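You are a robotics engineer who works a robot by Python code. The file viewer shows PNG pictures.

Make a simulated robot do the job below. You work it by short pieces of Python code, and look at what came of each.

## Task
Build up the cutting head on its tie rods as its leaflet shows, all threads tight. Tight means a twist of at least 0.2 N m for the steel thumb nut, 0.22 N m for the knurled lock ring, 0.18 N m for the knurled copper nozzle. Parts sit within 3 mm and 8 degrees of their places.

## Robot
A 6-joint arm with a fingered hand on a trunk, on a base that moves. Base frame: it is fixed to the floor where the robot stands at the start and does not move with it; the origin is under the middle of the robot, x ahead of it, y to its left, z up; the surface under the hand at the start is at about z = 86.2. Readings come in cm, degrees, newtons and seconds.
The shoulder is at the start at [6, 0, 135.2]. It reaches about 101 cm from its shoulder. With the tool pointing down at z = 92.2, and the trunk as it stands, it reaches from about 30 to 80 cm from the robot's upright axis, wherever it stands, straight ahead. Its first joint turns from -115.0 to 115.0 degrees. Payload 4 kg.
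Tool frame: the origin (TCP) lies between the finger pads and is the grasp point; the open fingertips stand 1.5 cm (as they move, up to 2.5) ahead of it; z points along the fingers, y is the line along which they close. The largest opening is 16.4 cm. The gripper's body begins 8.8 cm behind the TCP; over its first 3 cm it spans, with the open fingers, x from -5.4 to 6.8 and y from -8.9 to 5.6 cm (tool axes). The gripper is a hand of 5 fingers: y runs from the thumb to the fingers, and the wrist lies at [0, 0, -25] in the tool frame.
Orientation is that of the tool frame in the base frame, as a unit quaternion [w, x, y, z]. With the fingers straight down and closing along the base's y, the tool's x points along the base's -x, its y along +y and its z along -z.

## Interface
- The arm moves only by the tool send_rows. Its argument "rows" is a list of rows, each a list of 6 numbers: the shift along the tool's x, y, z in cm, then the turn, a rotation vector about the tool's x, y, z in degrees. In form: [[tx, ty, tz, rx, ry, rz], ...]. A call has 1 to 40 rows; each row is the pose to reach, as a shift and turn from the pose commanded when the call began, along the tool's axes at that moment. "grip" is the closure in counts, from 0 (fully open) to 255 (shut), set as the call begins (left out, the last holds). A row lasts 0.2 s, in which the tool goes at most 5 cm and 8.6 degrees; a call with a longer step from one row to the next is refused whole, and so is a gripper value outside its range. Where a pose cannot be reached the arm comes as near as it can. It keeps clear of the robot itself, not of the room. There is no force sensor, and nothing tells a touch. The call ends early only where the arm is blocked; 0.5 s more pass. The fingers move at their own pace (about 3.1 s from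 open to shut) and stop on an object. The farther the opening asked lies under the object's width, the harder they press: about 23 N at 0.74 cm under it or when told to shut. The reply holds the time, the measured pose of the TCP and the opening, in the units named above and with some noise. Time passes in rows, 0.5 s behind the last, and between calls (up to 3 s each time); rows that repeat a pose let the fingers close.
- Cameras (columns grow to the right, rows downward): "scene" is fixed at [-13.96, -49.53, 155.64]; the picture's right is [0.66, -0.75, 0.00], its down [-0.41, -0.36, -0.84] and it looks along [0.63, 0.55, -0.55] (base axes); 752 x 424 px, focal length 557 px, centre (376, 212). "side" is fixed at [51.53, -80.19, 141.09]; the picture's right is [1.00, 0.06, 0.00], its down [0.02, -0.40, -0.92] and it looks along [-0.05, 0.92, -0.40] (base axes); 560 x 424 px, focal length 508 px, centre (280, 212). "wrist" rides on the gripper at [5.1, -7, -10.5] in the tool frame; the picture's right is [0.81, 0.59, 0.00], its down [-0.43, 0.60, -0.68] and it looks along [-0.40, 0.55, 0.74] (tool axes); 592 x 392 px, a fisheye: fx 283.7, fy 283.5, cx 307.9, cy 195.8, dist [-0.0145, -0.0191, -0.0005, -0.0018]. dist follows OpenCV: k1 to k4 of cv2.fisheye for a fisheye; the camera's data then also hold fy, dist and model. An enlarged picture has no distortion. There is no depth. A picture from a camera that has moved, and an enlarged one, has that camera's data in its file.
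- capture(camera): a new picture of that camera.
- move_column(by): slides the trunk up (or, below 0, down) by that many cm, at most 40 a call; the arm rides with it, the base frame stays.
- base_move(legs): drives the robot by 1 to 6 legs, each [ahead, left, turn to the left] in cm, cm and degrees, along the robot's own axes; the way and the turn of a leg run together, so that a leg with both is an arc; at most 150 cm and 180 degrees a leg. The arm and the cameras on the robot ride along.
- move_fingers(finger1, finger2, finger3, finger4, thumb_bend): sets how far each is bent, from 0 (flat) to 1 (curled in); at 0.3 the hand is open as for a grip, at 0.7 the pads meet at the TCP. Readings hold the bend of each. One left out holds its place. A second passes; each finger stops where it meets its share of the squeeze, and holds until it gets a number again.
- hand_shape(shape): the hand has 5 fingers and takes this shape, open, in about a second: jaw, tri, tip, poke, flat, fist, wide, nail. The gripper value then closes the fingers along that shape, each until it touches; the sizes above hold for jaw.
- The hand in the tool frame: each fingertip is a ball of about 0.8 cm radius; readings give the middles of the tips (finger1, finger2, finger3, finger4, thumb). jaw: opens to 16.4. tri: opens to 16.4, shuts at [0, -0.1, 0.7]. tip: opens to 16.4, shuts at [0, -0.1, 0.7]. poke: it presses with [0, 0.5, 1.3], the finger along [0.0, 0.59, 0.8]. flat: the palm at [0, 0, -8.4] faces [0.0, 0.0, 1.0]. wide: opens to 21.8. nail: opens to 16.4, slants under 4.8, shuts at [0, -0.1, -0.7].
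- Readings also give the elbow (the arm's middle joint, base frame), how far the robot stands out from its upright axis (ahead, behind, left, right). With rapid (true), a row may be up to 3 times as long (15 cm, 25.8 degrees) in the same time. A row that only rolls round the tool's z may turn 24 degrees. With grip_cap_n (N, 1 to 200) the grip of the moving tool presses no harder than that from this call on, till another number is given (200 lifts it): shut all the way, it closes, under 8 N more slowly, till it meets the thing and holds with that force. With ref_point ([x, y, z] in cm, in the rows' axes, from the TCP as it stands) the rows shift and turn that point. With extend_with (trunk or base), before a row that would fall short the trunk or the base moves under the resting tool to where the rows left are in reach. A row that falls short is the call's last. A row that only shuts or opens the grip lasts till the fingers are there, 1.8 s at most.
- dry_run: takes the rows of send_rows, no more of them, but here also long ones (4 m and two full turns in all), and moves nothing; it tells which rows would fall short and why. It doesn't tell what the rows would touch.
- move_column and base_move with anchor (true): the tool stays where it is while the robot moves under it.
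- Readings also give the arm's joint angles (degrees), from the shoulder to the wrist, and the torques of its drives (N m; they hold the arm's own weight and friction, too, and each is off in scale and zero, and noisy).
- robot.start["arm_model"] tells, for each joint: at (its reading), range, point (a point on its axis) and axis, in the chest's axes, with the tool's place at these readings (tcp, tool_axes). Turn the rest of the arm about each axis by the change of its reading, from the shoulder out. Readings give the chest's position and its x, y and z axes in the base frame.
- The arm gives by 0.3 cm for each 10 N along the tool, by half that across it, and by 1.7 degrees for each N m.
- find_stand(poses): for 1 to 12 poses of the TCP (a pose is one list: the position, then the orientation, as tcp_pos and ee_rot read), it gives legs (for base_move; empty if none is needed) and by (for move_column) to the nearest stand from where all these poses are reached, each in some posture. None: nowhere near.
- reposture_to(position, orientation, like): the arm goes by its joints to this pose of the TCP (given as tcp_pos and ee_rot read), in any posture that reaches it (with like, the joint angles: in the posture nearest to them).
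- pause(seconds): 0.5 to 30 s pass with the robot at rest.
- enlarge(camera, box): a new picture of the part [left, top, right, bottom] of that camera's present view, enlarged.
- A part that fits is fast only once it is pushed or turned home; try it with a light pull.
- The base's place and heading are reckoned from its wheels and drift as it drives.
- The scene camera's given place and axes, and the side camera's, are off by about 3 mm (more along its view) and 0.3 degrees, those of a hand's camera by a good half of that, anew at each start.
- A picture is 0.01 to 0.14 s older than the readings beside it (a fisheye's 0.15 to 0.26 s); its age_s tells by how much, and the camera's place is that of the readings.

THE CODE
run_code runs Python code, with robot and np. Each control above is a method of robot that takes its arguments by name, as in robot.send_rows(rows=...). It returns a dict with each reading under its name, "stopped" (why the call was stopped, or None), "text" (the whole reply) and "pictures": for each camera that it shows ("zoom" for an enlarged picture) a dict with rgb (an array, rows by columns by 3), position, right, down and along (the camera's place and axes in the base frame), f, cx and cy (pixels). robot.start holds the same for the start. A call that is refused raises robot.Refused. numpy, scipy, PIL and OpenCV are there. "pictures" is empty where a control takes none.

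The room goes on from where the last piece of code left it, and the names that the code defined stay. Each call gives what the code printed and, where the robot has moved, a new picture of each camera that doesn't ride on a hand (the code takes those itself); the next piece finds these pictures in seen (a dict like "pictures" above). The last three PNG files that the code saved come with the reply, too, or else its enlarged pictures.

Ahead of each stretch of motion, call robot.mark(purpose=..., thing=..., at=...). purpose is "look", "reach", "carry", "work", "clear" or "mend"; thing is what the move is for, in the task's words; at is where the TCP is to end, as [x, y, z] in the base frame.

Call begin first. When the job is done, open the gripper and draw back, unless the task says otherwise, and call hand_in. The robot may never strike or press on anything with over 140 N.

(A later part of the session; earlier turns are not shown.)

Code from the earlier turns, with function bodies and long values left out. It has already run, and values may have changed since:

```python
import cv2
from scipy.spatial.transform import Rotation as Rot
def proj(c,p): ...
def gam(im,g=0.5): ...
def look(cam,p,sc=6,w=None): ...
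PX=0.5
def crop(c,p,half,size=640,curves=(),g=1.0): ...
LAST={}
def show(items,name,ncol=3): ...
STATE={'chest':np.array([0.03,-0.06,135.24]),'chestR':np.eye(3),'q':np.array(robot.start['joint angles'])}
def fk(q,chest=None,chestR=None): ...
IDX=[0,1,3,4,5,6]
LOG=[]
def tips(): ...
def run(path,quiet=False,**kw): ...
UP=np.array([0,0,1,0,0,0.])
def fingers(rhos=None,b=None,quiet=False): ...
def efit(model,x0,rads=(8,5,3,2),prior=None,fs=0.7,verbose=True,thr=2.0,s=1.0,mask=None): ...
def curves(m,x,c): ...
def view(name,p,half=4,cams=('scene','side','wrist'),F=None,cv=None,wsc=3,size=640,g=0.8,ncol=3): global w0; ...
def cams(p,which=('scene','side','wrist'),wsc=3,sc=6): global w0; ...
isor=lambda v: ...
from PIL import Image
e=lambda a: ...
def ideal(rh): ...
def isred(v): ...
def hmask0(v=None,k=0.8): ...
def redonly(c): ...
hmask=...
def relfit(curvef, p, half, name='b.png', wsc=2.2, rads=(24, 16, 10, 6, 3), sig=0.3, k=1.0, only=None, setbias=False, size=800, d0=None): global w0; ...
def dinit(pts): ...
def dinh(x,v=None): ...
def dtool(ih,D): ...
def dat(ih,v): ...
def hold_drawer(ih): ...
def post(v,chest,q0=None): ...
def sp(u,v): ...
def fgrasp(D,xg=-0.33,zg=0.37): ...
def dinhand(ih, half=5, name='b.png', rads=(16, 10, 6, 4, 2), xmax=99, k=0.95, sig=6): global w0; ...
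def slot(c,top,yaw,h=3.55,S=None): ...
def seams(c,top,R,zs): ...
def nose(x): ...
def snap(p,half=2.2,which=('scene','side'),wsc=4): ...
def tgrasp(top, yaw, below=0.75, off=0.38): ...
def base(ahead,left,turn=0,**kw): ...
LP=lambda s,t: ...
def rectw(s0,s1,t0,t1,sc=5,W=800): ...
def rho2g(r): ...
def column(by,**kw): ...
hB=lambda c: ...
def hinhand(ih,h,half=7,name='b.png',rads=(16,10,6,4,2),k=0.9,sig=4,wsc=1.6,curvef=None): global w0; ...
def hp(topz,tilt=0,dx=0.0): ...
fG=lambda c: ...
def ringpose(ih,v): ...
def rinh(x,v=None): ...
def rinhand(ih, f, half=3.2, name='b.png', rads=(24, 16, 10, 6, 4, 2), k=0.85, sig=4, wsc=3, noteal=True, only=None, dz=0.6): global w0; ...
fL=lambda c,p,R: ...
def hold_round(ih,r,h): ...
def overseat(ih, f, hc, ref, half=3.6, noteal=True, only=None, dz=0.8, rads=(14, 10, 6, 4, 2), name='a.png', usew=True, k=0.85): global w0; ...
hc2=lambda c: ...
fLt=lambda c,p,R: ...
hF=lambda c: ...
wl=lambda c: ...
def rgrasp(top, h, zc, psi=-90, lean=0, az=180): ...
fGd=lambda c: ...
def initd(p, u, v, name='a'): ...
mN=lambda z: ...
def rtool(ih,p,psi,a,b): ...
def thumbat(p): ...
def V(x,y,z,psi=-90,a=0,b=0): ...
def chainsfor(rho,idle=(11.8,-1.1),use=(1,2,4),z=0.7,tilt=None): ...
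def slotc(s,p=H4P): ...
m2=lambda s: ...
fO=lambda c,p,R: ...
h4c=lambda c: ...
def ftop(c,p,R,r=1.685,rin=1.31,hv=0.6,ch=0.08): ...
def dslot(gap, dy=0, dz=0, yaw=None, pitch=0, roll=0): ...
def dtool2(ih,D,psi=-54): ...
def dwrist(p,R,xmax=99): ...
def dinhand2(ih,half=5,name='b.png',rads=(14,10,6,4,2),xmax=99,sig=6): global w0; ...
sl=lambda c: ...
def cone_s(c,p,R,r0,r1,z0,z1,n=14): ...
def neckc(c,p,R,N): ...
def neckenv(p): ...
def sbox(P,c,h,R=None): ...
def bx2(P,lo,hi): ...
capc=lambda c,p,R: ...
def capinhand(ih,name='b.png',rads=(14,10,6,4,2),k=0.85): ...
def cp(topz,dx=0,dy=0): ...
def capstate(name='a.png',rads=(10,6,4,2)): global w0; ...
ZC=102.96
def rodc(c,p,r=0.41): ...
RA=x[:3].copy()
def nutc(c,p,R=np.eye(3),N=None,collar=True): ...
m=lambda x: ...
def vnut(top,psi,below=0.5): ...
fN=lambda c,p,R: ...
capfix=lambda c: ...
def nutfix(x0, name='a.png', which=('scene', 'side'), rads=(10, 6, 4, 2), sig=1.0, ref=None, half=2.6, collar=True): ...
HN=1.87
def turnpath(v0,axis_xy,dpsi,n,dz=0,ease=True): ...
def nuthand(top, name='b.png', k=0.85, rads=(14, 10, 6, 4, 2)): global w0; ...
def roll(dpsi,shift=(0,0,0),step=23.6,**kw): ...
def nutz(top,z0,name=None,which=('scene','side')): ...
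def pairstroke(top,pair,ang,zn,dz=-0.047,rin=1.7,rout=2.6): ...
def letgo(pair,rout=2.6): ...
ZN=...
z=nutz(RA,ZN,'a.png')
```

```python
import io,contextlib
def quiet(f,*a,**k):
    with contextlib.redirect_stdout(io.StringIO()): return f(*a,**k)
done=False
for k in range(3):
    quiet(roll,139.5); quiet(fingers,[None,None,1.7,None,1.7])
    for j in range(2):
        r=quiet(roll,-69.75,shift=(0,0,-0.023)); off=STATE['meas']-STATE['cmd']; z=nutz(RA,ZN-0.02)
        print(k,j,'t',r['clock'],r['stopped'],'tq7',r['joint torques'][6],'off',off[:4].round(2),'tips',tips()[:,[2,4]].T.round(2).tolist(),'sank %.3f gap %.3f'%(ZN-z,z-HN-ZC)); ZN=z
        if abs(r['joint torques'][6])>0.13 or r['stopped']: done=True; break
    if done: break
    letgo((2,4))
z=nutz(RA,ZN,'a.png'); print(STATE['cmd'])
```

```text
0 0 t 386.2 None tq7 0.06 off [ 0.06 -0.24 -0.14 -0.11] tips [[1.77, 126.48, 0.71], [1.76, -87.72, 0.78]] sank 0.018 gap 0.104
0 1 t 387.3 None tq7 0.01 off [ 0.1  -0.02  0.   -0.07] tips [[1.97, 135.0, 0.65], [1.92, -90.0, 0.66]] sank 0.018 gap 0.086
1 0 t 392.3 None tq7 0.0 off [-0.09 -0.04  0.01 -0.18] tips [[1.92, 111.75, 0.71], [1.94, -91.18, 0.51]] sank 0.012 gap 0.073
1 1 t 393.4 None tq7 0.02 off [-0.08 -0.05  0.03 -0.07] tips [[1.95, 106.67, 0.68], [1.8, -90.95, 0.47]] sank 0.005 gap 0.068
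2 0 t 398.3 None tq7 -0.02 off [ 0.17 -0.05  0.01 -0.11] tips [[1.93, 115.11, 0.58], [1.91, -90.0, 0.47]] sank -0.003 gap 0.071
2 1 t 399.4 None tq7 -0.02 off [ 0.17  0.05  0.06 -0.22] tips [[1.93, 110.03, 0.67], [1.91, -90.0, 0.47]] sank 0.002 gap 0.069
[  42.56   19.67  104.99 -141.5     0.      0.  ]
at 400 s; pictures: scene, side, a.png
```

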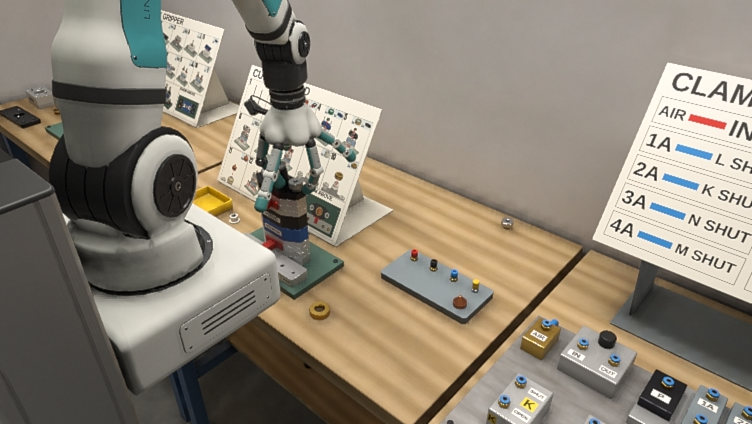

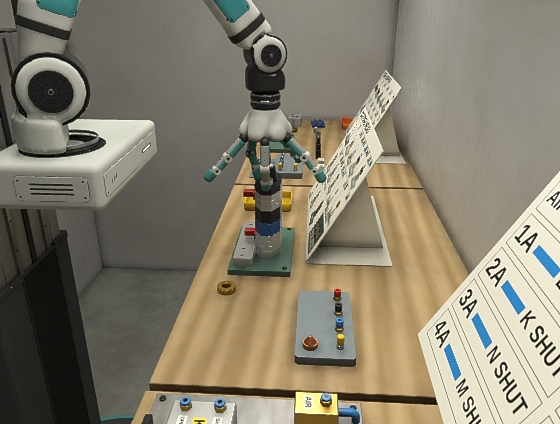

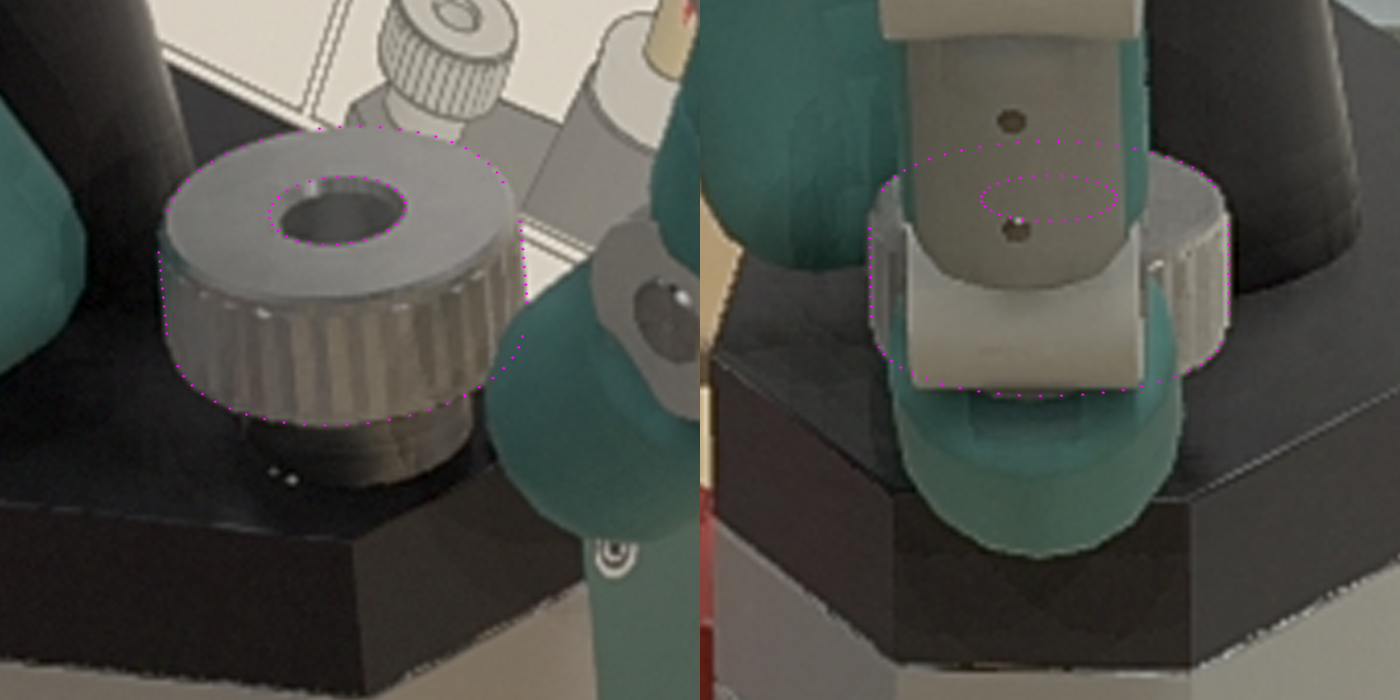

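```python
rs=[robot.capture(camera='wrist') for _ in range(6)]
print(list(rs[0].keys()))
for q in rs: print(q.get('joint torques'),q.get('clock'),q.get('fingertips'))
print(rs[0]['text'][:1500])
```

```text
['stopped', 'text', 'taken', 'pictures']
None None None
None None None
None None None
None None None
None None None
None None None
taken
at 400 s; pictures: none, as the robot has not moved
```

```python
def knurl(top,cam='scene',ref=None):
    # brightness along the knurl's middle, by azimuth
    c=look(cam,top-[0,0,0.6],sc=6); a0=np.degrees(np.arctan2(*(c['position']-top)[[1,0]])); A=np.arange(-60,60.1,0.5)+a0
    from scipy.ndimage import map_coordinates
    G=np.asarray(c['rgb']).astype(float); out=0; teal=0
    for dz in np.linspace(0.25,0.9,8):
        uv=proj(c,top+np.c_[1.31*np.cos(np.radians(A)),1.31*np.sin(np.radians(A)),np.full(len(A),-dz)]); out=out+np.stack([map_coordinates(G[:,:,k],[uv[:,1]-PX*0,uv[:,0]],order=1) for k in range(3)],1)/8
    return A,out
r=roll(62,shift=(0,0,0.08),grip_cap_n=30)
r=fingers([None,None,0.9,None,0.9])
snapA=snap(np.r_[RA[:2],ZN-0.6],half=2.6,which=('scene','wrist'))
r=roll(-20); print(tips()[:,[2,4]])
snapB=snap(np.r_[RA[:2],ZN-0.6],half=2.6,which=('scene','wrist'))
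show(snapA+snapB,'a.png',ncol=2)
```

```text
t 401.5 stopped None | meas [ 42.71  19.6  105.06 -78.97  -0.15   0.18] off [ 0.15 -0.07 -0.01  0.53 -0.15  0.18] | w 9.91 bend [0.0, 0.0, 0.61, 0.0, 0.61]
   q [-22.7, 10.8, 0.0, 132.1, -0.1, 37.2, 11.8] tq [-0.6, -13.86, 0.28, -4.29, 0.19, -0.07, 0.05]
t 402.7 stopped None | meas [ 41.93  19.52 105.16 -79.38  -0.26   0.68] off [-0.63 -0.15  0.09  0.12 -0.26  0.68] | w 10.16 bend [0.0, 0.0, 0.6, 0.0, 0.7]
   q [-22.7, 10.6, 0.0, 132.5, -0.1, 37.6, 12.2] tq [0.04, -14.72, -0.01, -7.9, -0.62, -2.33, 0.08]
[[  11.82   11.75    2.3    11.82    1.03]
 [ -18.08   53.97  123.14 -161.92  -85.01]
 [  -1.19   -1.09    1.21   -1.11    0.83]]
t 403.4 stopped None | meas [ 42.08  19.38 105.13 -99.49  -0.29   0.55] off [-0.48 -0.29  0.06  0.01 -0.29  0.55] | w 10.15 bend [0.0, 0.0, 0.62, 0.0, 0.69]
   q [-22.5, 10.7, 0.0, 132.5, 0.3, 37.5, 31.8] tq [-0.26, -14.97, 0.0, -7.52, 0.82, -1.62, 0.05]
[[  2.04   1.33]
 [128.22 -88.71]
 [  1.22   0.73]]
at 403 s; pictures: scene, side, a.png
```

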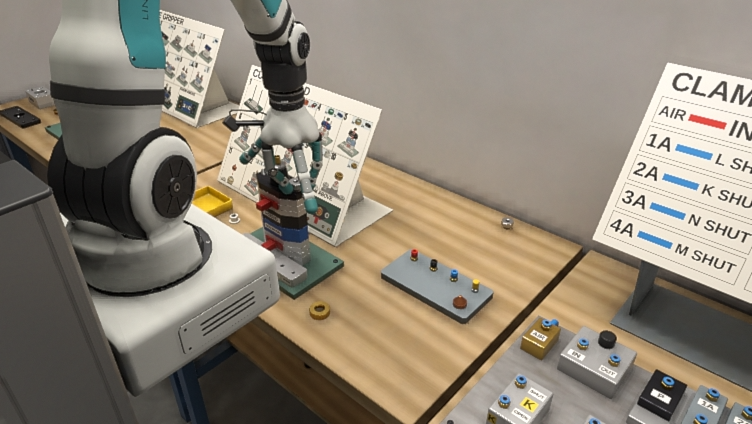

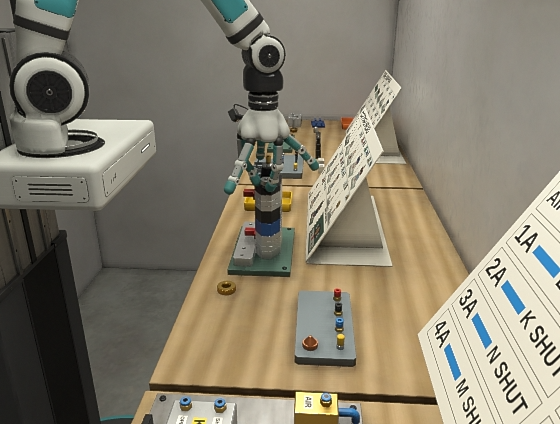

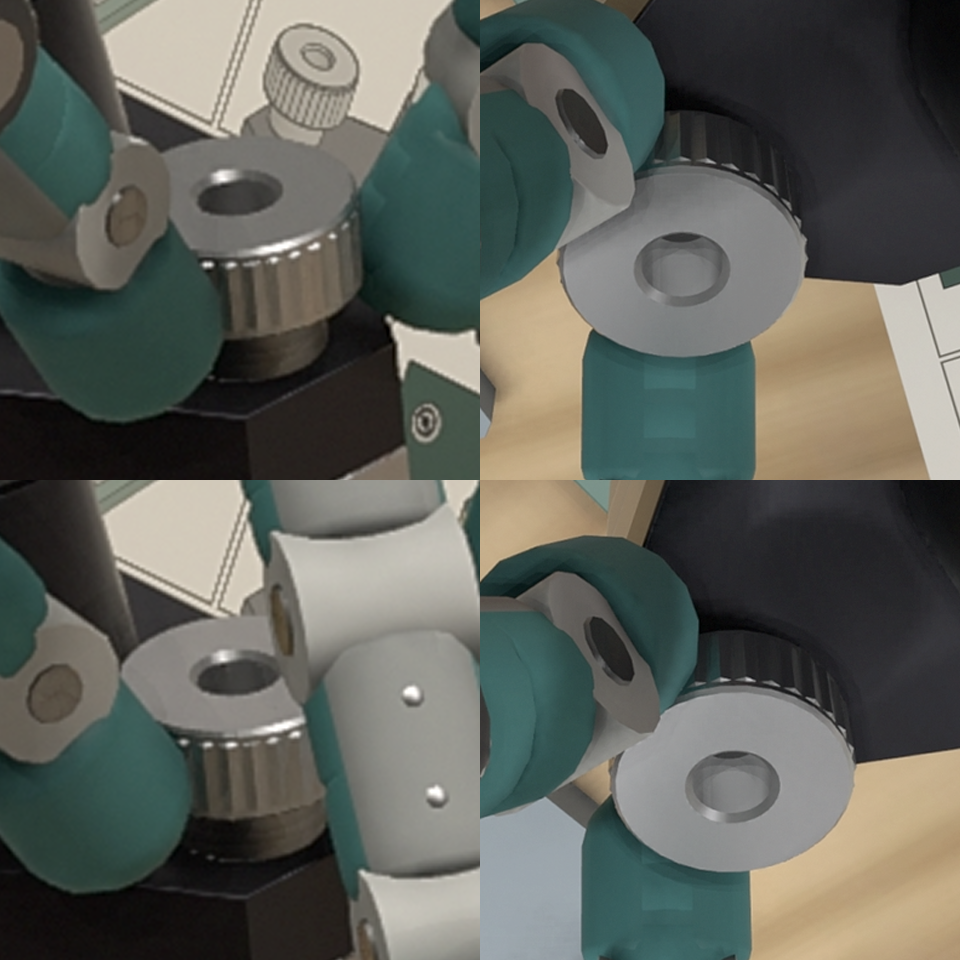

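```python
r=fingers([None,None,2.7,None,2.7],quiet=True)
r=roll(25.5,shift=(0,0,0.12),step=8.5,grip=rho2g(2.7),grip_cap_n=200); print(tips(),r.get('shape'))
nuthand(np.r_[RA[:2],ZN],name=None)
```

```text
[[  11.82   11.75    3.4    11.82    2.91]
 [ -18.08   53.97  125.66 -161.92  -91.57]
 [  -1.19   -1.09    1.12   -1.11    0.69]]
t 405.8 stopped None | meas [ 42.53  19.57 105.18 -73.74   0.11   0.23] off [-0.03 -0.1  -0.01  0.26  0.11  0.23] | w 5.59 bend [0.0, 0.43, 0.61, 0.0, 0.61]
   q [-22.6, 10.5, 0.0, 132.1, 0.3, 37.5, 6.1] tq [-0.16, -13.5, 0.25, -4.5, 0.14, 0.07, 0.05]
[[  11.82    6.29    2.68   11.82    2.67]
 [ -18.08   53.99  125.89 -161.92  -89.79]
 [  -1.19    0.62    0.77   -1.11    0.64]] tri
  hand axis - nut [0.03 0.05] | meas [ 42.53  19.57 105.18] true-meas [0.02 0.31]
at 406 s; pictures: scene, side, 1538_zoom.png
```

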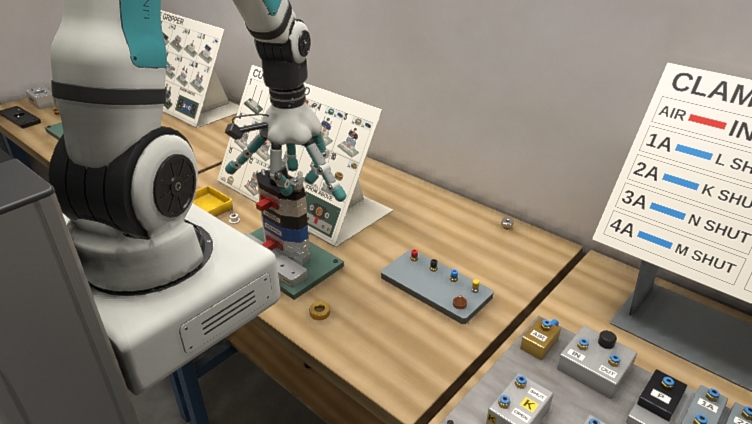

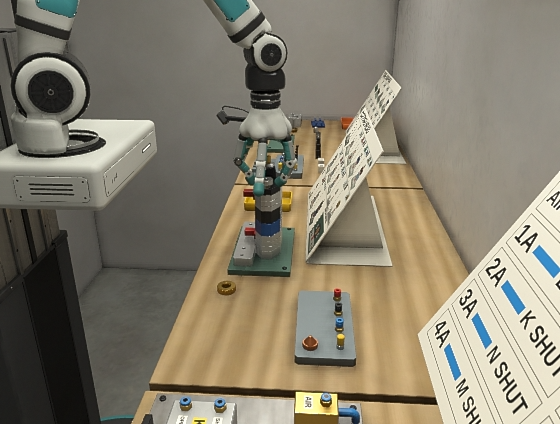

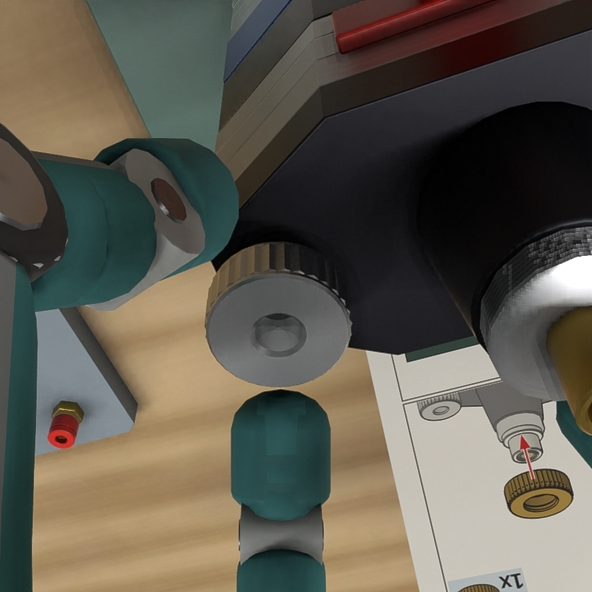

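```python
c0=STATE['cmd'].copy()
r=run([c0-UP*0.04*k for k in (1,2,3,3)],grip=rho2g(2.7)); print(tips()[0])
if tips()[0][1]>3.0: r=run([STATE['cmd']],grip=rho2g(2.7),quiet=True); print(tips()[0])
r=run([STATE['cmd']],grip=255); print(tips())
snapA=snap(np.r_[RA[:2],ZN-0.6],half=2.6,which=('scene','wrist'))
r=roll(-22,step=11); print(tips())
snapB=snap(np.r_[RA[:2],ZN-0.6],half=2.6,which=('scene','wrist'))
show(snapA+snapB,'a.png',ncol=2)
```

```text
t 407.7 stopped None | meas [ 42.59  19.62 105.   -73.9    0.14   0.39] off [ 0.03 -0.05 -0.07  0.1   0.14  0.39] | w 3.87 bend [0.0, 0.61, 0.61, 0.0, 0.61]
   q [-22.5, 10.8, 0.0, 132.2, 0.3, 37.3, 6.2] tq [-0.02, -14.09, 0.18, -4.21, 0.21, 0.01, 0.01]
[12.01  2.72  2.64 11.82  2.8 ]
t 409.0 stopped None | meas [ 42.64  19.64 105.08 -73.9    0.14   0.39] off [ 0.08 -0.03  0.01  0.1   0.14  0.39] | w 2.27 bend [0.01, 0.65, 0.65, 0.01, 0.65]
   q [-22.6, 10.8, 0.0, 132.2, 0.3, 37.2, 6.3] tq [-0.5, -13.8, 0.07, -4.33, 0.13, -0.15, 0.04]
[[  11.63    1.82    1.97   11.74    1.76]
 [ -18.39   54.39  127.98 -162.14  -90.98]
 [  -0.95    0.6     0.56   -0.89    0.6 ]]
t 409.9 stopped None | meas [ 42.67  19.65 105.07 -95.59  -0.02   0.32] off [ 0.11 -0.02 -0.    0.41 -0.02  0.32] | w 2.24 bend [0.17, 0.66, 0.65, 0.22, 0.65]
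   q [-22.5, 10.9, 0.0, 132.1, 0.4, 37.2, 27.9] tq [0.58, -15.12, 0.3, -5.49, 0.29, -0.36, 0.07]
[[  10.51    1.86    1.85    9.92    1.76]
 [ -17.38   45.22  118.78 -162.04  -90.98]
 [  -0.03    0.63    0.49    0.38    0.6 ]]
at 410 s; pictures: scene, side, a.png
```

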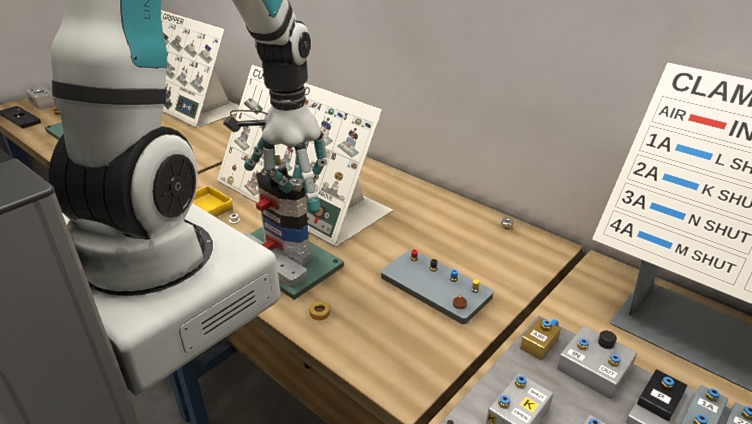

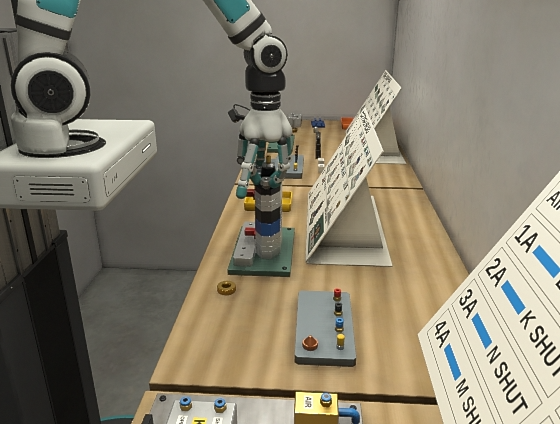

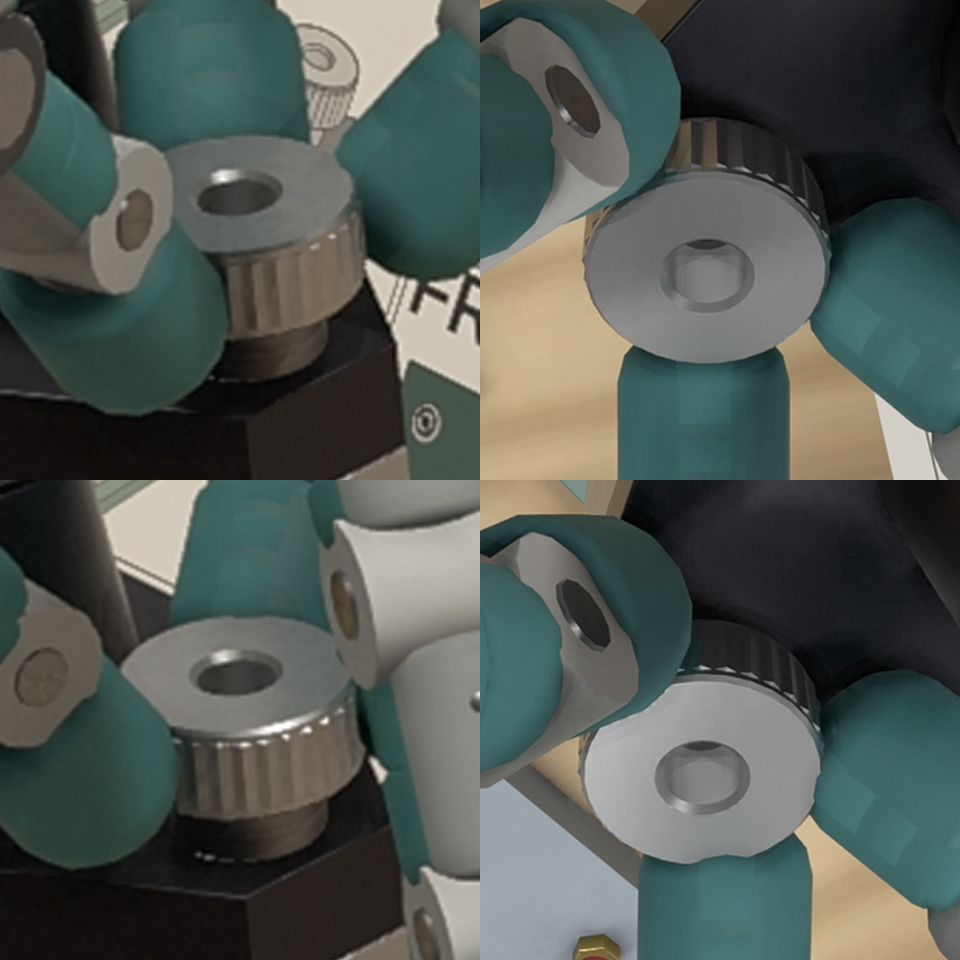

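```python
r=fingers(b=[0.0,None,None,0.0,None])
r=roll(-22,step=11); print(tips())
snapC=snap(np.r_[RA[:2],ZN-0.6],half=2.6,which=('scene','wrist'))
show(snapB+snapC,'a.png',ncol=2)
```

```text
t 410.9 stopped None | meas [ 42.68  19.65 105.07 -95.43   0.15   0.33] off [ 0.12 -0.02 -0.    0.57  0.15  0.33] | w 9.36 bend [0.11, 0.66, 0.66, 0.08, 0.65]
   q [-22.5, 10.9, 0.0, 132.1, 0.4, 37.1, 27.6] tq [0.22, -14.85, 0.26, -5.32, -0.07, -0.28, 0.09]
[[  11.15    1.86    1.81   11.53    1.76]
 [ -18.35   45.22  120.53 -161.75  -90.98]
 [  -0.53    0.63    0.46   -0.93    0.6 ]]
t 411.9 stopped None | meas [  42.67   19.66  105.07 -117.58   -0.26    0.02] off [ 0.11 -0.01 -0.    0.42 -0.26  0.02] | w 9.45 bend [0.1, 0.66, 0.66, 0.07, 0.65]
   q [-22.7, 10.8, 0.0, 132.2, -0.1, 37.1, 50.4] tq [0.14, -15.47, -0.17, -5.46, 0.52, -0.29, 0.17]
[[  11.31    1.86    1.88   11.67    1.76]
 [ -17.97   45.22  114.52 -162.14  -90.98]
 [  -0.61    0.63    0.52   -0.96    0.6 ]]
at 412 s; pictures: scene, side, a.png
```

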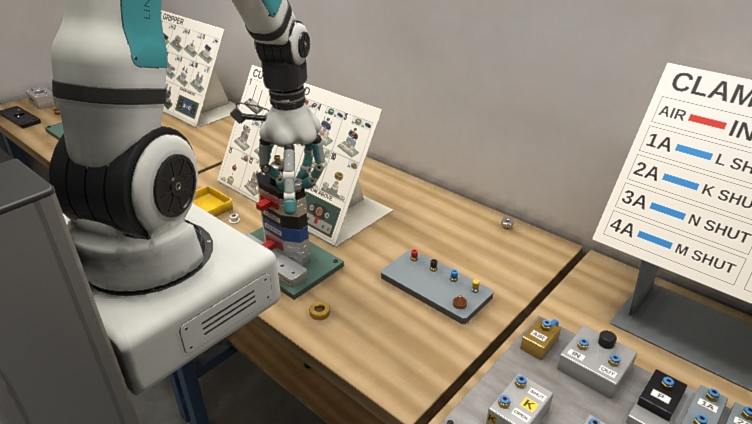

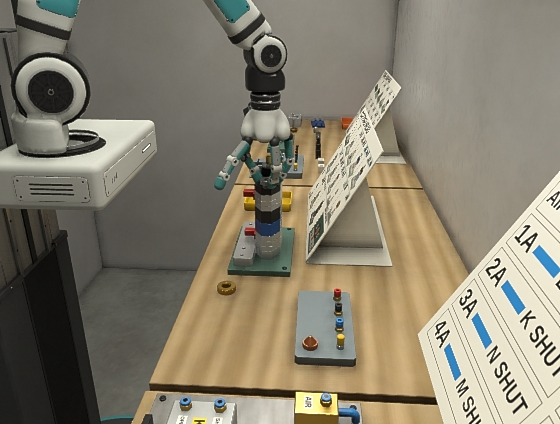

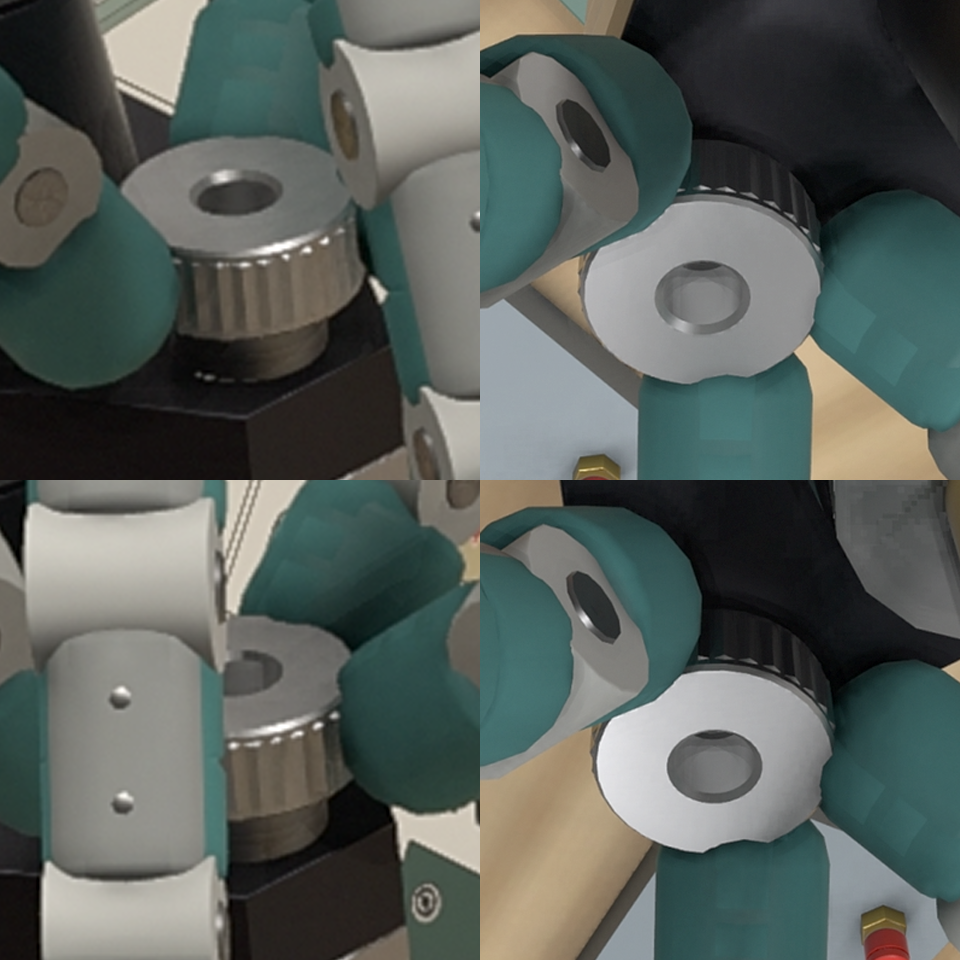

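```python
r=roll(-24,step=8); print(tips())
snapD=snap(np.r_[RA[:2],ZN-0.6],half=2.6,which=('scene','wrist'))
show(snapC+snapD,'a.png',ncol=2)
T7=np.array([r_['joint torques'][6] for c,m,r_ in LOG if r_['clock']>200 and r_['clock']<385]); print('free tq7 mean',T7.mean(),T7.std())
```

```text
t 412.9 stopped None | meas [  42.68   19.83  105.13 -141.93    0.33   -0.11] off [ 0.12  0.16  0.06  0.07  0.33 -0.11] | w 9.46 bend [0.1, 0.67, 0.65, 0.07, 0.65]
   q [-22.6, 10.6, 0.0, 132.3, 0.3, 36.6, 74.3] tq [1.93, -14.39, 0.15, -3.38, -0.37, 0.86, 0.24]
[[  11.31    1.6     1.97   11.67    1.69]
 [ -17.97   32.5   105.95 -162.14  -90.68]
 [  -0.61    0.47    0.49   -0.96    0.45]]
free tq7 mean 0.003773584905660377 0.040292628432709324
at 413 s; pictures: scene, side, a.png
```

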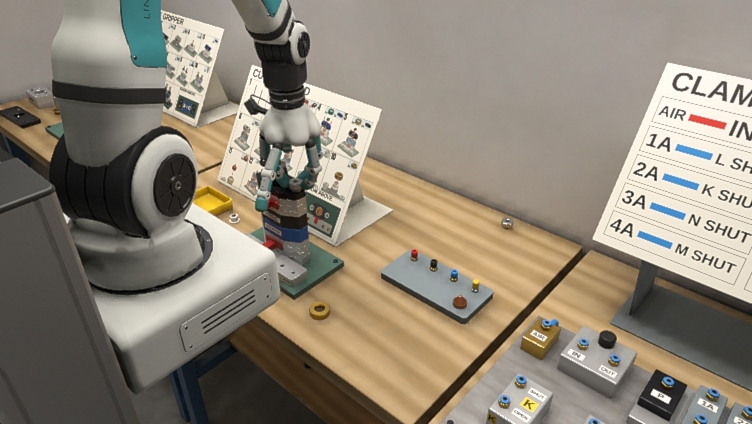

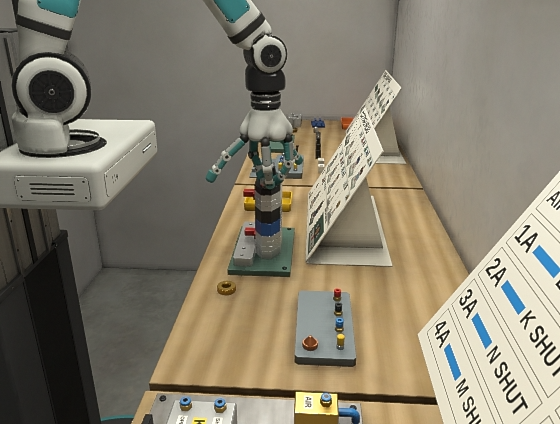

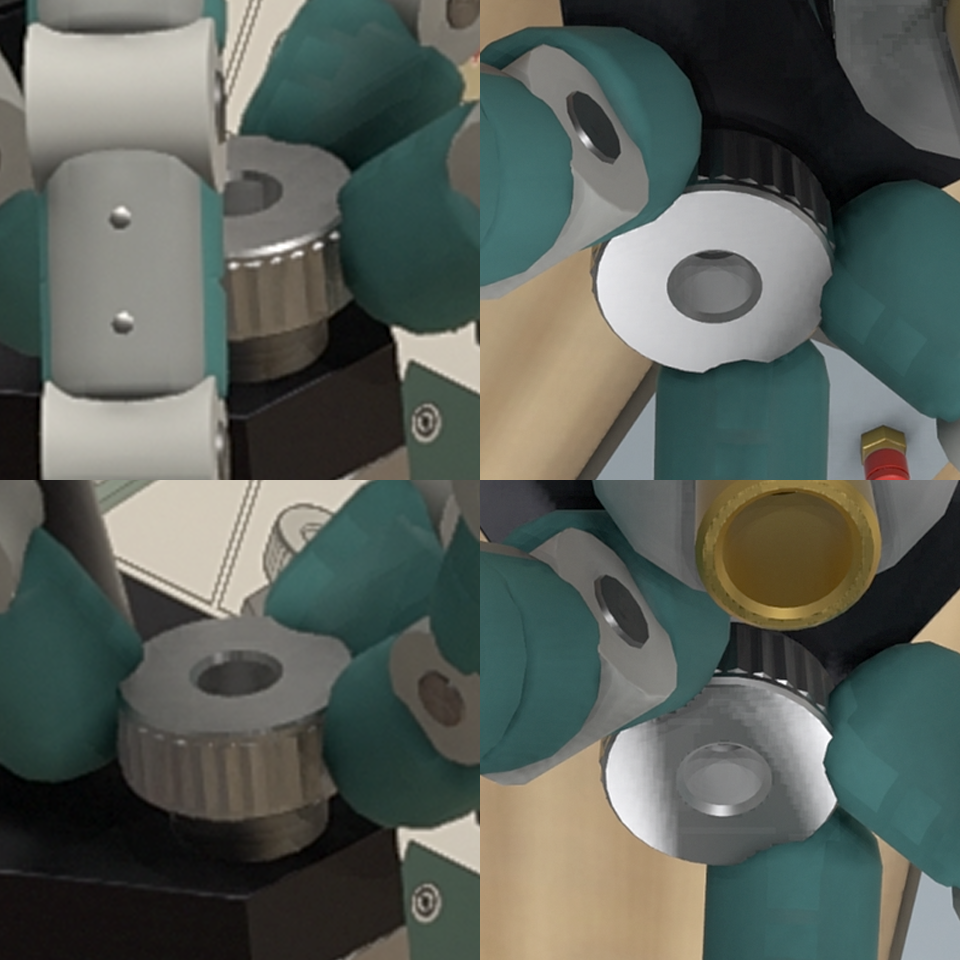

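```python
def tighten(top,zn,back,first=46,more=(10,),shift=(0,0,0),name='a.png',ropen=2.7):
    c0=STATE['cmd'].copy(); n=int(np.ceil(back/23.6)); sh=np.r_[shift,back,0,0]
    r=run([c0]+[c0+sh*k/n for k in range(1,n+1)],grip=rho2g(ropen),quiet=True); print('open',tips()[0],r['bend'],r['stopped'])
    S=snap(np.r_[top[:2],zn-0.6],half=2.6,which=('scene','wrist'))
    c0=STATE['cmd'].copy(); n=int(np.ceil(first/23.6))
    r=run([c0]+[c0+np.array([0,0,0,-first,0,0])*k/n for k in range(1,n+1)],grip=255); print(tips()[:,[1,2,4]].T.tolist())
    for a in more:
        if r['joint torques'][6]>0.36: break
        r=roll(-a,step=6); print(tips()[:,[1,2,4]].T.tolist())
    S+=snap(np.r_[top[:2],zn-0.6],half=2.6,which=('scene','wrist')); show(S,name,ncol=2); return r
r=tighten(RA,ZN,69,shift=(0,-0.04,-0.15))
```

```text
open [11.74  2.69  2.66 11.9   2.67] [0.0, 0.61, 0.61, 0.0, 0.6] None
t 417.3 stopped None | meas [  42.72   19.82  104.89 -118.66   -0.14    0.22] off [ 0.16  0.19 -0.03  0.34 -0.14  0.22] | w 2.11 bend [0.2, 0.67, 0.66, 0.22, 0.64]
   q [-22.5, 11.2, 0.0, 132.0, 0.3, 36.9, 51.2] tq [2.24, -13.77, 0.12, -3.61, -0.85, 0.52, 0.15]
[[1.7415223225672418, 29.21437998026841, 0.54], [1.8409236811991962, 103.507838875273, 0.55], [1.6301226947687095, -89.29701957726442, 0.46]]
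t 418.2 stopped None | meas [  42.97   20.01  104.88 -128.82    0.51    0.01] off [ 0.41  0.38 -0.04  0.18  0.51  0.01] | w 2.15 bend [0.18, 0.68, 0.65, 0.27, 0.64]
   q [-22.5, 10.7, 0.0, 132.4, 0.6, 36.2, 61.0] tq [2.52, -13.05, 0.24, -0.6, -1.36, 2.46, 0.13]
[[1.428880680812782, 32.13289585998094, 0.52], [1.9227064258487305, 108.81188930251915, 0.59], [1.6301226947687095, -89.29701957726442, 0.46]]
at 418 s; pictures: scene, side, a.png
```

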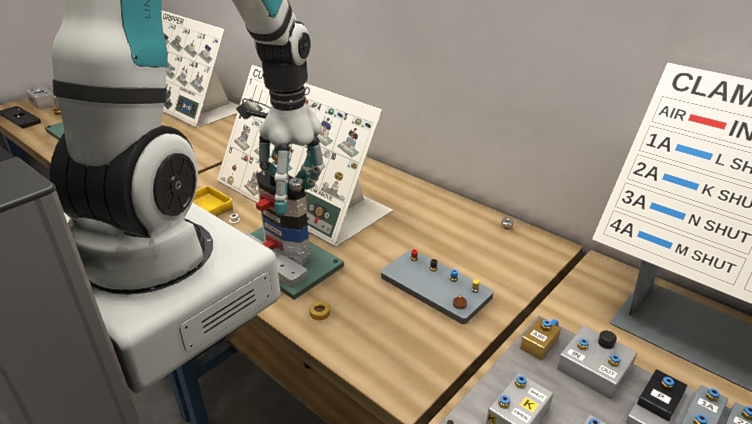

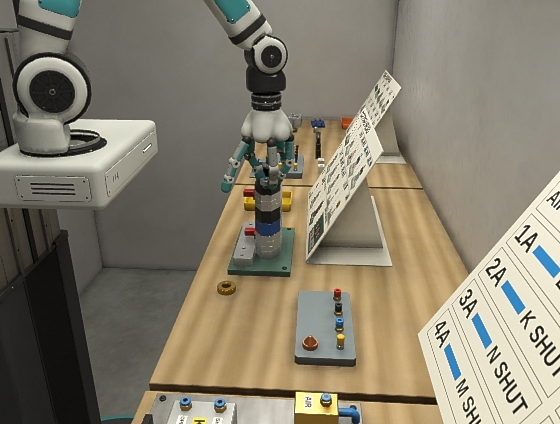

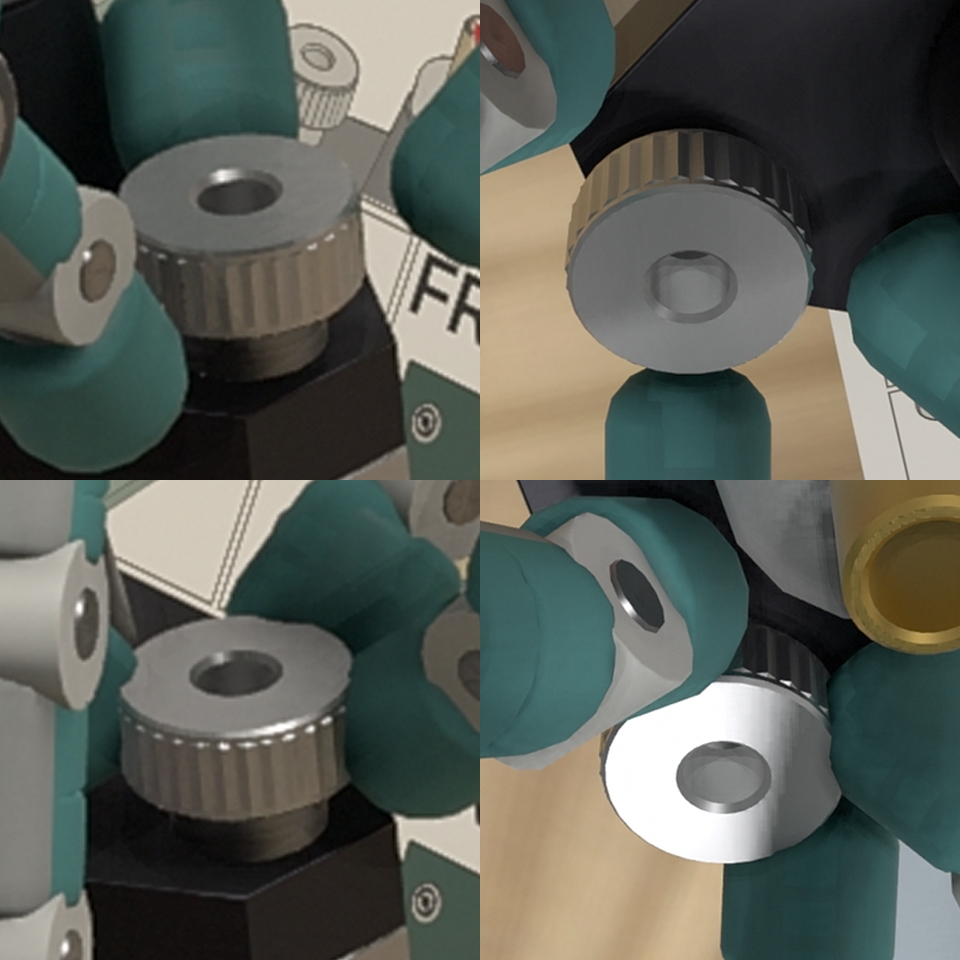

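```python
from scipy.ndimage import map_coordinates
def unwrap(c,top,r=1.31,z0=0.05,z1=1.05,span=75):
    a0=np.degrees(np.arctan2(*(c['position']-top)[[1,0]])); A=np.arange(-span,span+.1,0.25)+round(a0); Z=np.linspace(z0,z1,60)
    G=np.asarray(c['rgb']).astype(float); aa,zz=np.meshgrid(np.radians(A),Z)
    uv=proj(c,(top+np.stack([r*np.cos(aa),r*np.sin(aa),-zz],-1)).reshape(-1,3))
    return A,np.stack([map_coordinates(G[:,:,k],[uv[:,1],uv[:,0]],order=3) for k in range(3)],1).reshape(len(Z),len(A),3).clip(0,255).astype(np.uint8)
items=LAST['a'][0]
seq=[('A -74',snapA[0][1][0]),('B -96',snapB[0][1][0]),('C -118',snapC[0][1][0]),('D -142',snapD[0][1][0]),('open',items[0][1][0]),('E -129',items[2][1][0])]
top=np.r_[RA[:2],ZN]; ims=[]
for n,c in seq:
    A,im=unwrap(c,top); im=cv2.resize(gam(im,0.7),None,fx=3,fy=2.2,interpolation=cv2.INTER_CUBIC); cv2.putText(im,n,(5,25),0,0.8,(255,255,0),2); ims.append(im)
out=np.vstack(ims)
for a in range(0,len(A),40): out[:,a*3:a*3+1][::6]=(255,0,255)
Image.fromarray(out).save('b.png'); print(A[0],A[-1])
```

```text
-204.0 -54.0
at 418 s; pictures: b.png
```

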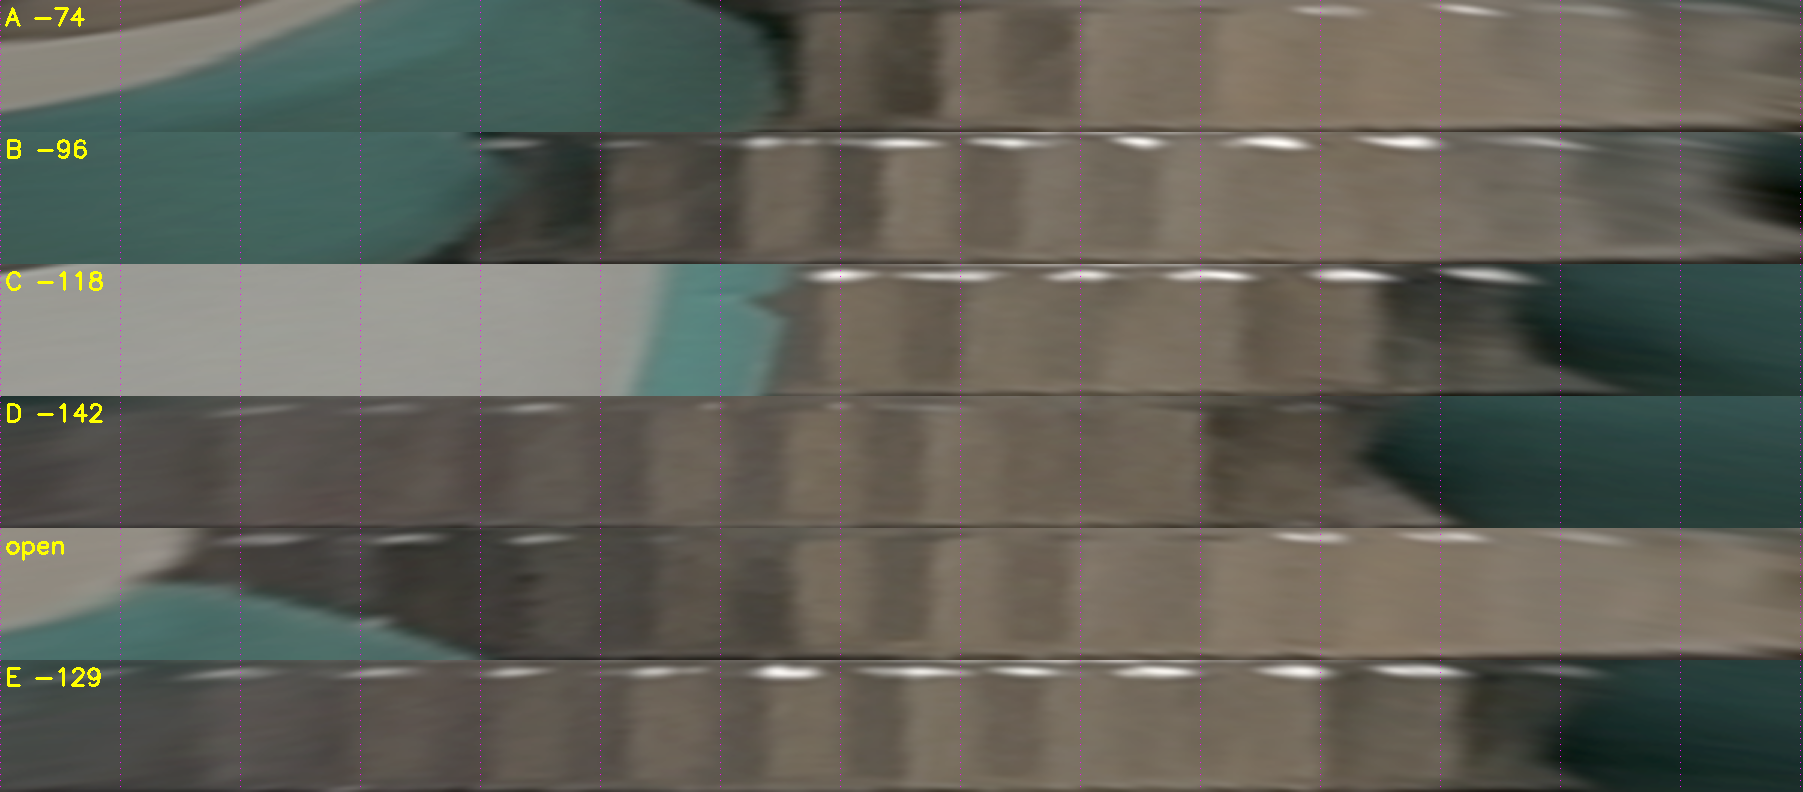

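```python
def jac(q,chest=None):
    p,R,_=fk(q,chest); J=np.zeros((6,6))
    for k,i in enumerate(IDX):
        q2=np.array(q,float); q2[i]+=0.01; p2,R2,_=fk(q2,chest); J[:,k]=np.r_[(p2-p)/100,Rot.from_matrix(R2@R.T).as_rotvec()]/np.radians(0.01)
    return J
SIG=np.array([0.4,0.5,0.25,0.1,0.08,0.04])
def wrench(r,ref):
    J=jac(np.array(r['joint angles'],float)); d=(np.array(r['joint torques'])-ref)[IDX]
    A=np.vstack([J.T/SIG[:,None],np.eye(6)[3:5]/0.12]); return np.linalg.lstsq(A,np.r_[d/SIG,0,0],rcond=None)[0]
free=[r_ for c,m,r_ in LOG if 330<r_['clock']<416 and np.hypot(*np.array(r_['fingertips'])[4,:2])>2.5 and r_['clock']!=404.6]
REF1=np.mean([r_['joint torques'] for r_ in free],0); print(len(free),REF1,np.std([r_['joint torques'] for r_ in free],0))
for c,m,r_ in LOG:
    if r_['clock']>385:
        W=wrench(r_,REF1); F=np.array(r_['fingertips']); u=e(c[3]+180); n=e(c[3]+90)
        print(r_['clock'],'psi',c[3].round(0),'F along thumb drive %.1f, along thumb push %.1f, up %.1f'%(W[:3]@u,W[:3]@n,W[2]),'Mz %.2f'%W[5],'rho',np.hypot(F[:,0],F[:,1])[[1,2,4]].round(2),'z',F[[1,2,4],2],'az',np.degrees(np.arctan2(F[:,1],F[:,0]))[[1,2,4]].round(0),r_['bend'])
```

```text
30 [ -0.33 -13.54   0.23  -4.32   0.16   0.02   0.01] [0.29 0.38 0.19 0.18 0.09 0.06 0.05]
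385.1 psi -2.0 F along thumb drive 1.6, along thumb push 1.2, up -0.8 Mz 0.02 rho [11.75  1.85  1.9 ] z [-1.09  0.82  0.6 ] az [ 54. 126. -90.] [0.0, 0.0, 0.64, 0.0, 0.64]
386.2 psi -72.0 F along thumb drive 4.0, along thumb push -0.3, up 0.8 Mz -0.08 rho [11.75  1.77  1.76] z [-1.09  0.71  0.78] az [ 54. 126. -88.] [0.0, 0.0, 0.65, 0.0, 0.65]
387.3 psi -142.0 F along thumb drive 1.2, along thumb push 1.1, up -0.7 Mz -0.01 rho [11.75  1.97  1.92] z [-1.09  0.65  0.66] az [ 54. 135. -90.] [0.0, 0.0, 0.65, 0.0, 0.64]
388.2 psi -142.0 F along thumb drive 0.0, along thumb push -0.2, up -0.3 Mz 0.05 rho [11.75  2.66  2.67] z [-1.09  0.61  0.57] az [ 54. 128. -90.] [0.0, 0.0, 0.61, 0.0, 0.61]
389.9 psi -2.0 F along thumb drive 0.1, along thumb push -0.7, up 0.9 Mz -0.03 rho [11.75  2.66  2.67] z [-1.09  0.61  0.57] az [ 54. 128. -90.] [0.0, 0.0, 0.61, 0.0, 0.61]
391.2 psi -2.0 F along thumb drive 1.4, along thumb push 1.2, up -1.7 Mz 0.05 rho [11.75  1.89  1.9 ] z [-1.09  0.85  0.64] az [ 54. 125. -89.] [0.0, 0.0, 0.64, 0.0, 0.65]
392.3 psi -72.0 F along thumb drive 1.9, along thumb push -1.3, up 0.3 Mz -0.02 rho [11.75  1.92  1.94] z [-1.09  0.71  0.51] az [ 54. 112. -91.] [0.0, 0.0, 0.65, 0.0, 0.64]
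393.4 psi -142.0 F along thumb drive 1.7, along thumb push -2.0, up 0.5 Mz -0.02 rho [11.75  1.95  1.8 ] z [-1.09  0.68  0.47] az [ 54. 107. -91.] [0.0, 0.0, 0.65, 0.0, 0.63]
394.4 psi -142.0 F along thumb drive 0.2, along thumb push -0.1, up 0.2 Mz 0.05 rho [11.75  2.69  2.59] z [-1.09  0.71  0.58] az [ 54. 124. -89.] [0.0, 0.0, 0.61, 0.0, 0.61]
396.1 psi -2.0 F along thumb drive -0.3, along thumb push -0.7, up -0.2 Mz -0.08 rho [11.75  2.75  2.59] z [-1.09  0.69  0.68] az [ 54. 127. -89.] [0.0, 0.0, 0.61, 0.0, 0.61]
397.4 psi -2.0 F along thumb drive 1.1, along thumb push 0.6, up 0.4 Mz 0.04 rho [11.75  1.9   1.79] z [-1.09  0.67  0.63] az [ 54. 126. -89.] [0.0, 0.0, 0.65, 0.0, 0.64]
398.3 psi -72.0 F along thumb drive 4.0, along thumb push 0.1, up 0.2 Mz 0.02 rho [11.75  1.93  1.91] z [-1.09  0.58  0.47] az [ 54. 115. -90.] [0.0, 0.0, 0.65, 0.0, 0.64]
399.4 psi -142.0 F along thumb drive 0.5, along thumb push -2.7, up -0.2 Mz 0.02 rho [11.75  1.93  1.91] z [-1.09  0.67  0.47] az [ 54. 110. -90.] [0.0, 0.0, 0.65, 0.0, 0.64]
400.4 psi -142.0 F along thumb drive 0.3, along thumb push -0.5, up 0.1 Mz 0.03 rho [11.75  2.66  2.74] z [-1.09  0.68  0.59] az [ 54. 124. -90.] [0.0, 0.0, 0.61, 0.0, 0.61]
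401.5 psi -80.0 F along thumb drive 0.4, along thumb push 0.1, up -0.2 Mz -0.04 rho [11.75  2.66  2.74] z [-1.09  0.68  0.59] az [ 54. 124. -90.] [0.0, 0.0, 0.61, 0.0, 0.61]
402.7 psi -80.0 F along thumb drive -1.7, along thumb push 9.5, up -4.2 Mz -0.04 rho [11.75  2.3   1.03] z [-1.09  1.21  0.83] az [ 54. 123. -85.] [0.0, 0.0, 0.6, 0.0, 0.7]
403.4 psi -100.0 F along thumb drive 5.5, along thumb push 4.1, up -0.8 Mz -0.07 rho [11.75  2.04  1.33] z [-1.09  1.22  0.73] az [ 54. 128. -89.] [0.0, 0.0, 0.62, 0.0, 0.69]
404.7 psi -100.0 F along thumb drive 0.4, along thumb push -0.3, up -0.2 Mz 0.09 rho [11.75  3.4   2.91] z [-1.09  1.12  0.69] az [ 54. 126. -92.] [0.0, 0.0, 0.56, 0.0, 0.6]
405.8 psi -74.0 F along thumb drive -0.3, along thumb push -0.0, up 0.6 Mz -0.04 rho [6.29 2.68 2.67] z [0.62 0.77 0.64] az [ 54. 126. -90.] [0.0, 0.43, 0.61, 0.0, 0.61]
407.7 psi -74.0 F along thumb drive -0.1, along thumb push -0.2, up 0.4 Mz -0.01 rho [2.72 2.64 2.8 ] z [0.69 0.61 0.63] az [ 55. 124. -90.] [0.0, 0.61, 0.61, 0.0, 0.61]
409.0 psi -74.0 F along thumb drive 0.1, along thumb push 0.5, up -0.6 Mz -0.03 rho [1.82 1.97 1.76] z [0.6  0.56 0.6 ] az [ 54. 128. -91.] [0.01, 0.65, 0.65, 0.01, 0.65]
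409.9 psi -96.0 F along thumb drive 0.1, along thumb push 1.4, up 2.2 Mz -0.08 rho [1.86 1.85 1.76] z [0.63 0.49 0.6 ] az [ 45. 119. -91.] [0.17, 0.66, 0.65, 0.22, 0.65]
410.9 psi -96.0 F along thumb drive -1.0, along thumb push 1.7, up 1.9 Mz -0.08 rho [1.86 1.81 1.76] z [0.63 0.46 0.6 ] az [ 45. 121. -91.] [0.11, 0.66, 0.66, 0.08, 0.65]
411.9 psi -118.0 F along thumb drive 1.1, along thumb push 0.1, up 2.9 Mz -0.18 rho [1.86 1.88 1.76] z [0.63 0.52 0.6 ] az [ 45. 115. -91.] [0.1, 0.66, 0.66, 0.07, 0.65]
412.9 psi -142.0 F along thumb drive -4.7, along thumb push 3.9, up 3.7 Mz -0.24 rho [1.6  1.97 1.69] z [0.47 0.49 0.45] az [ 32. 106. -91.] [0.1, 0.67, 0.65, 0.07, 0.65]
415.2 psi -73.0 F along thumb drive -0.3, along thumb push -0.3, up 0.3 Mz 0.07 rho [2.69 2.66 2.67] z [0.73 0.61 0.65] az [ 53. 125. -92.] [0.0, 0.61, 0.61, 0.0, 0.6]
417.3 psi -119.0 F along thumb drive -6.0, along thumb push 4.2, up 1.6 Mz -0.13 rho [1.74 1.84 1.63] z [0.54 0.55 0.46] az [ 29. 104. -89.] [0.2, 0.67, 0.66, 0.22, 0.64]
418.2 psi -129.0 F along thumb drive -12.9, along thumb push 3.7, up 5.3 Mz -0.10 rho [1.43 1.92 1.63] z [0.52 0.59 0.46] az [ 32. 109. -89.] [0.18, 0.68, 0.65, 0.27, 0.64]
at 418 s; pictures: none, as the robot has not moved
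```

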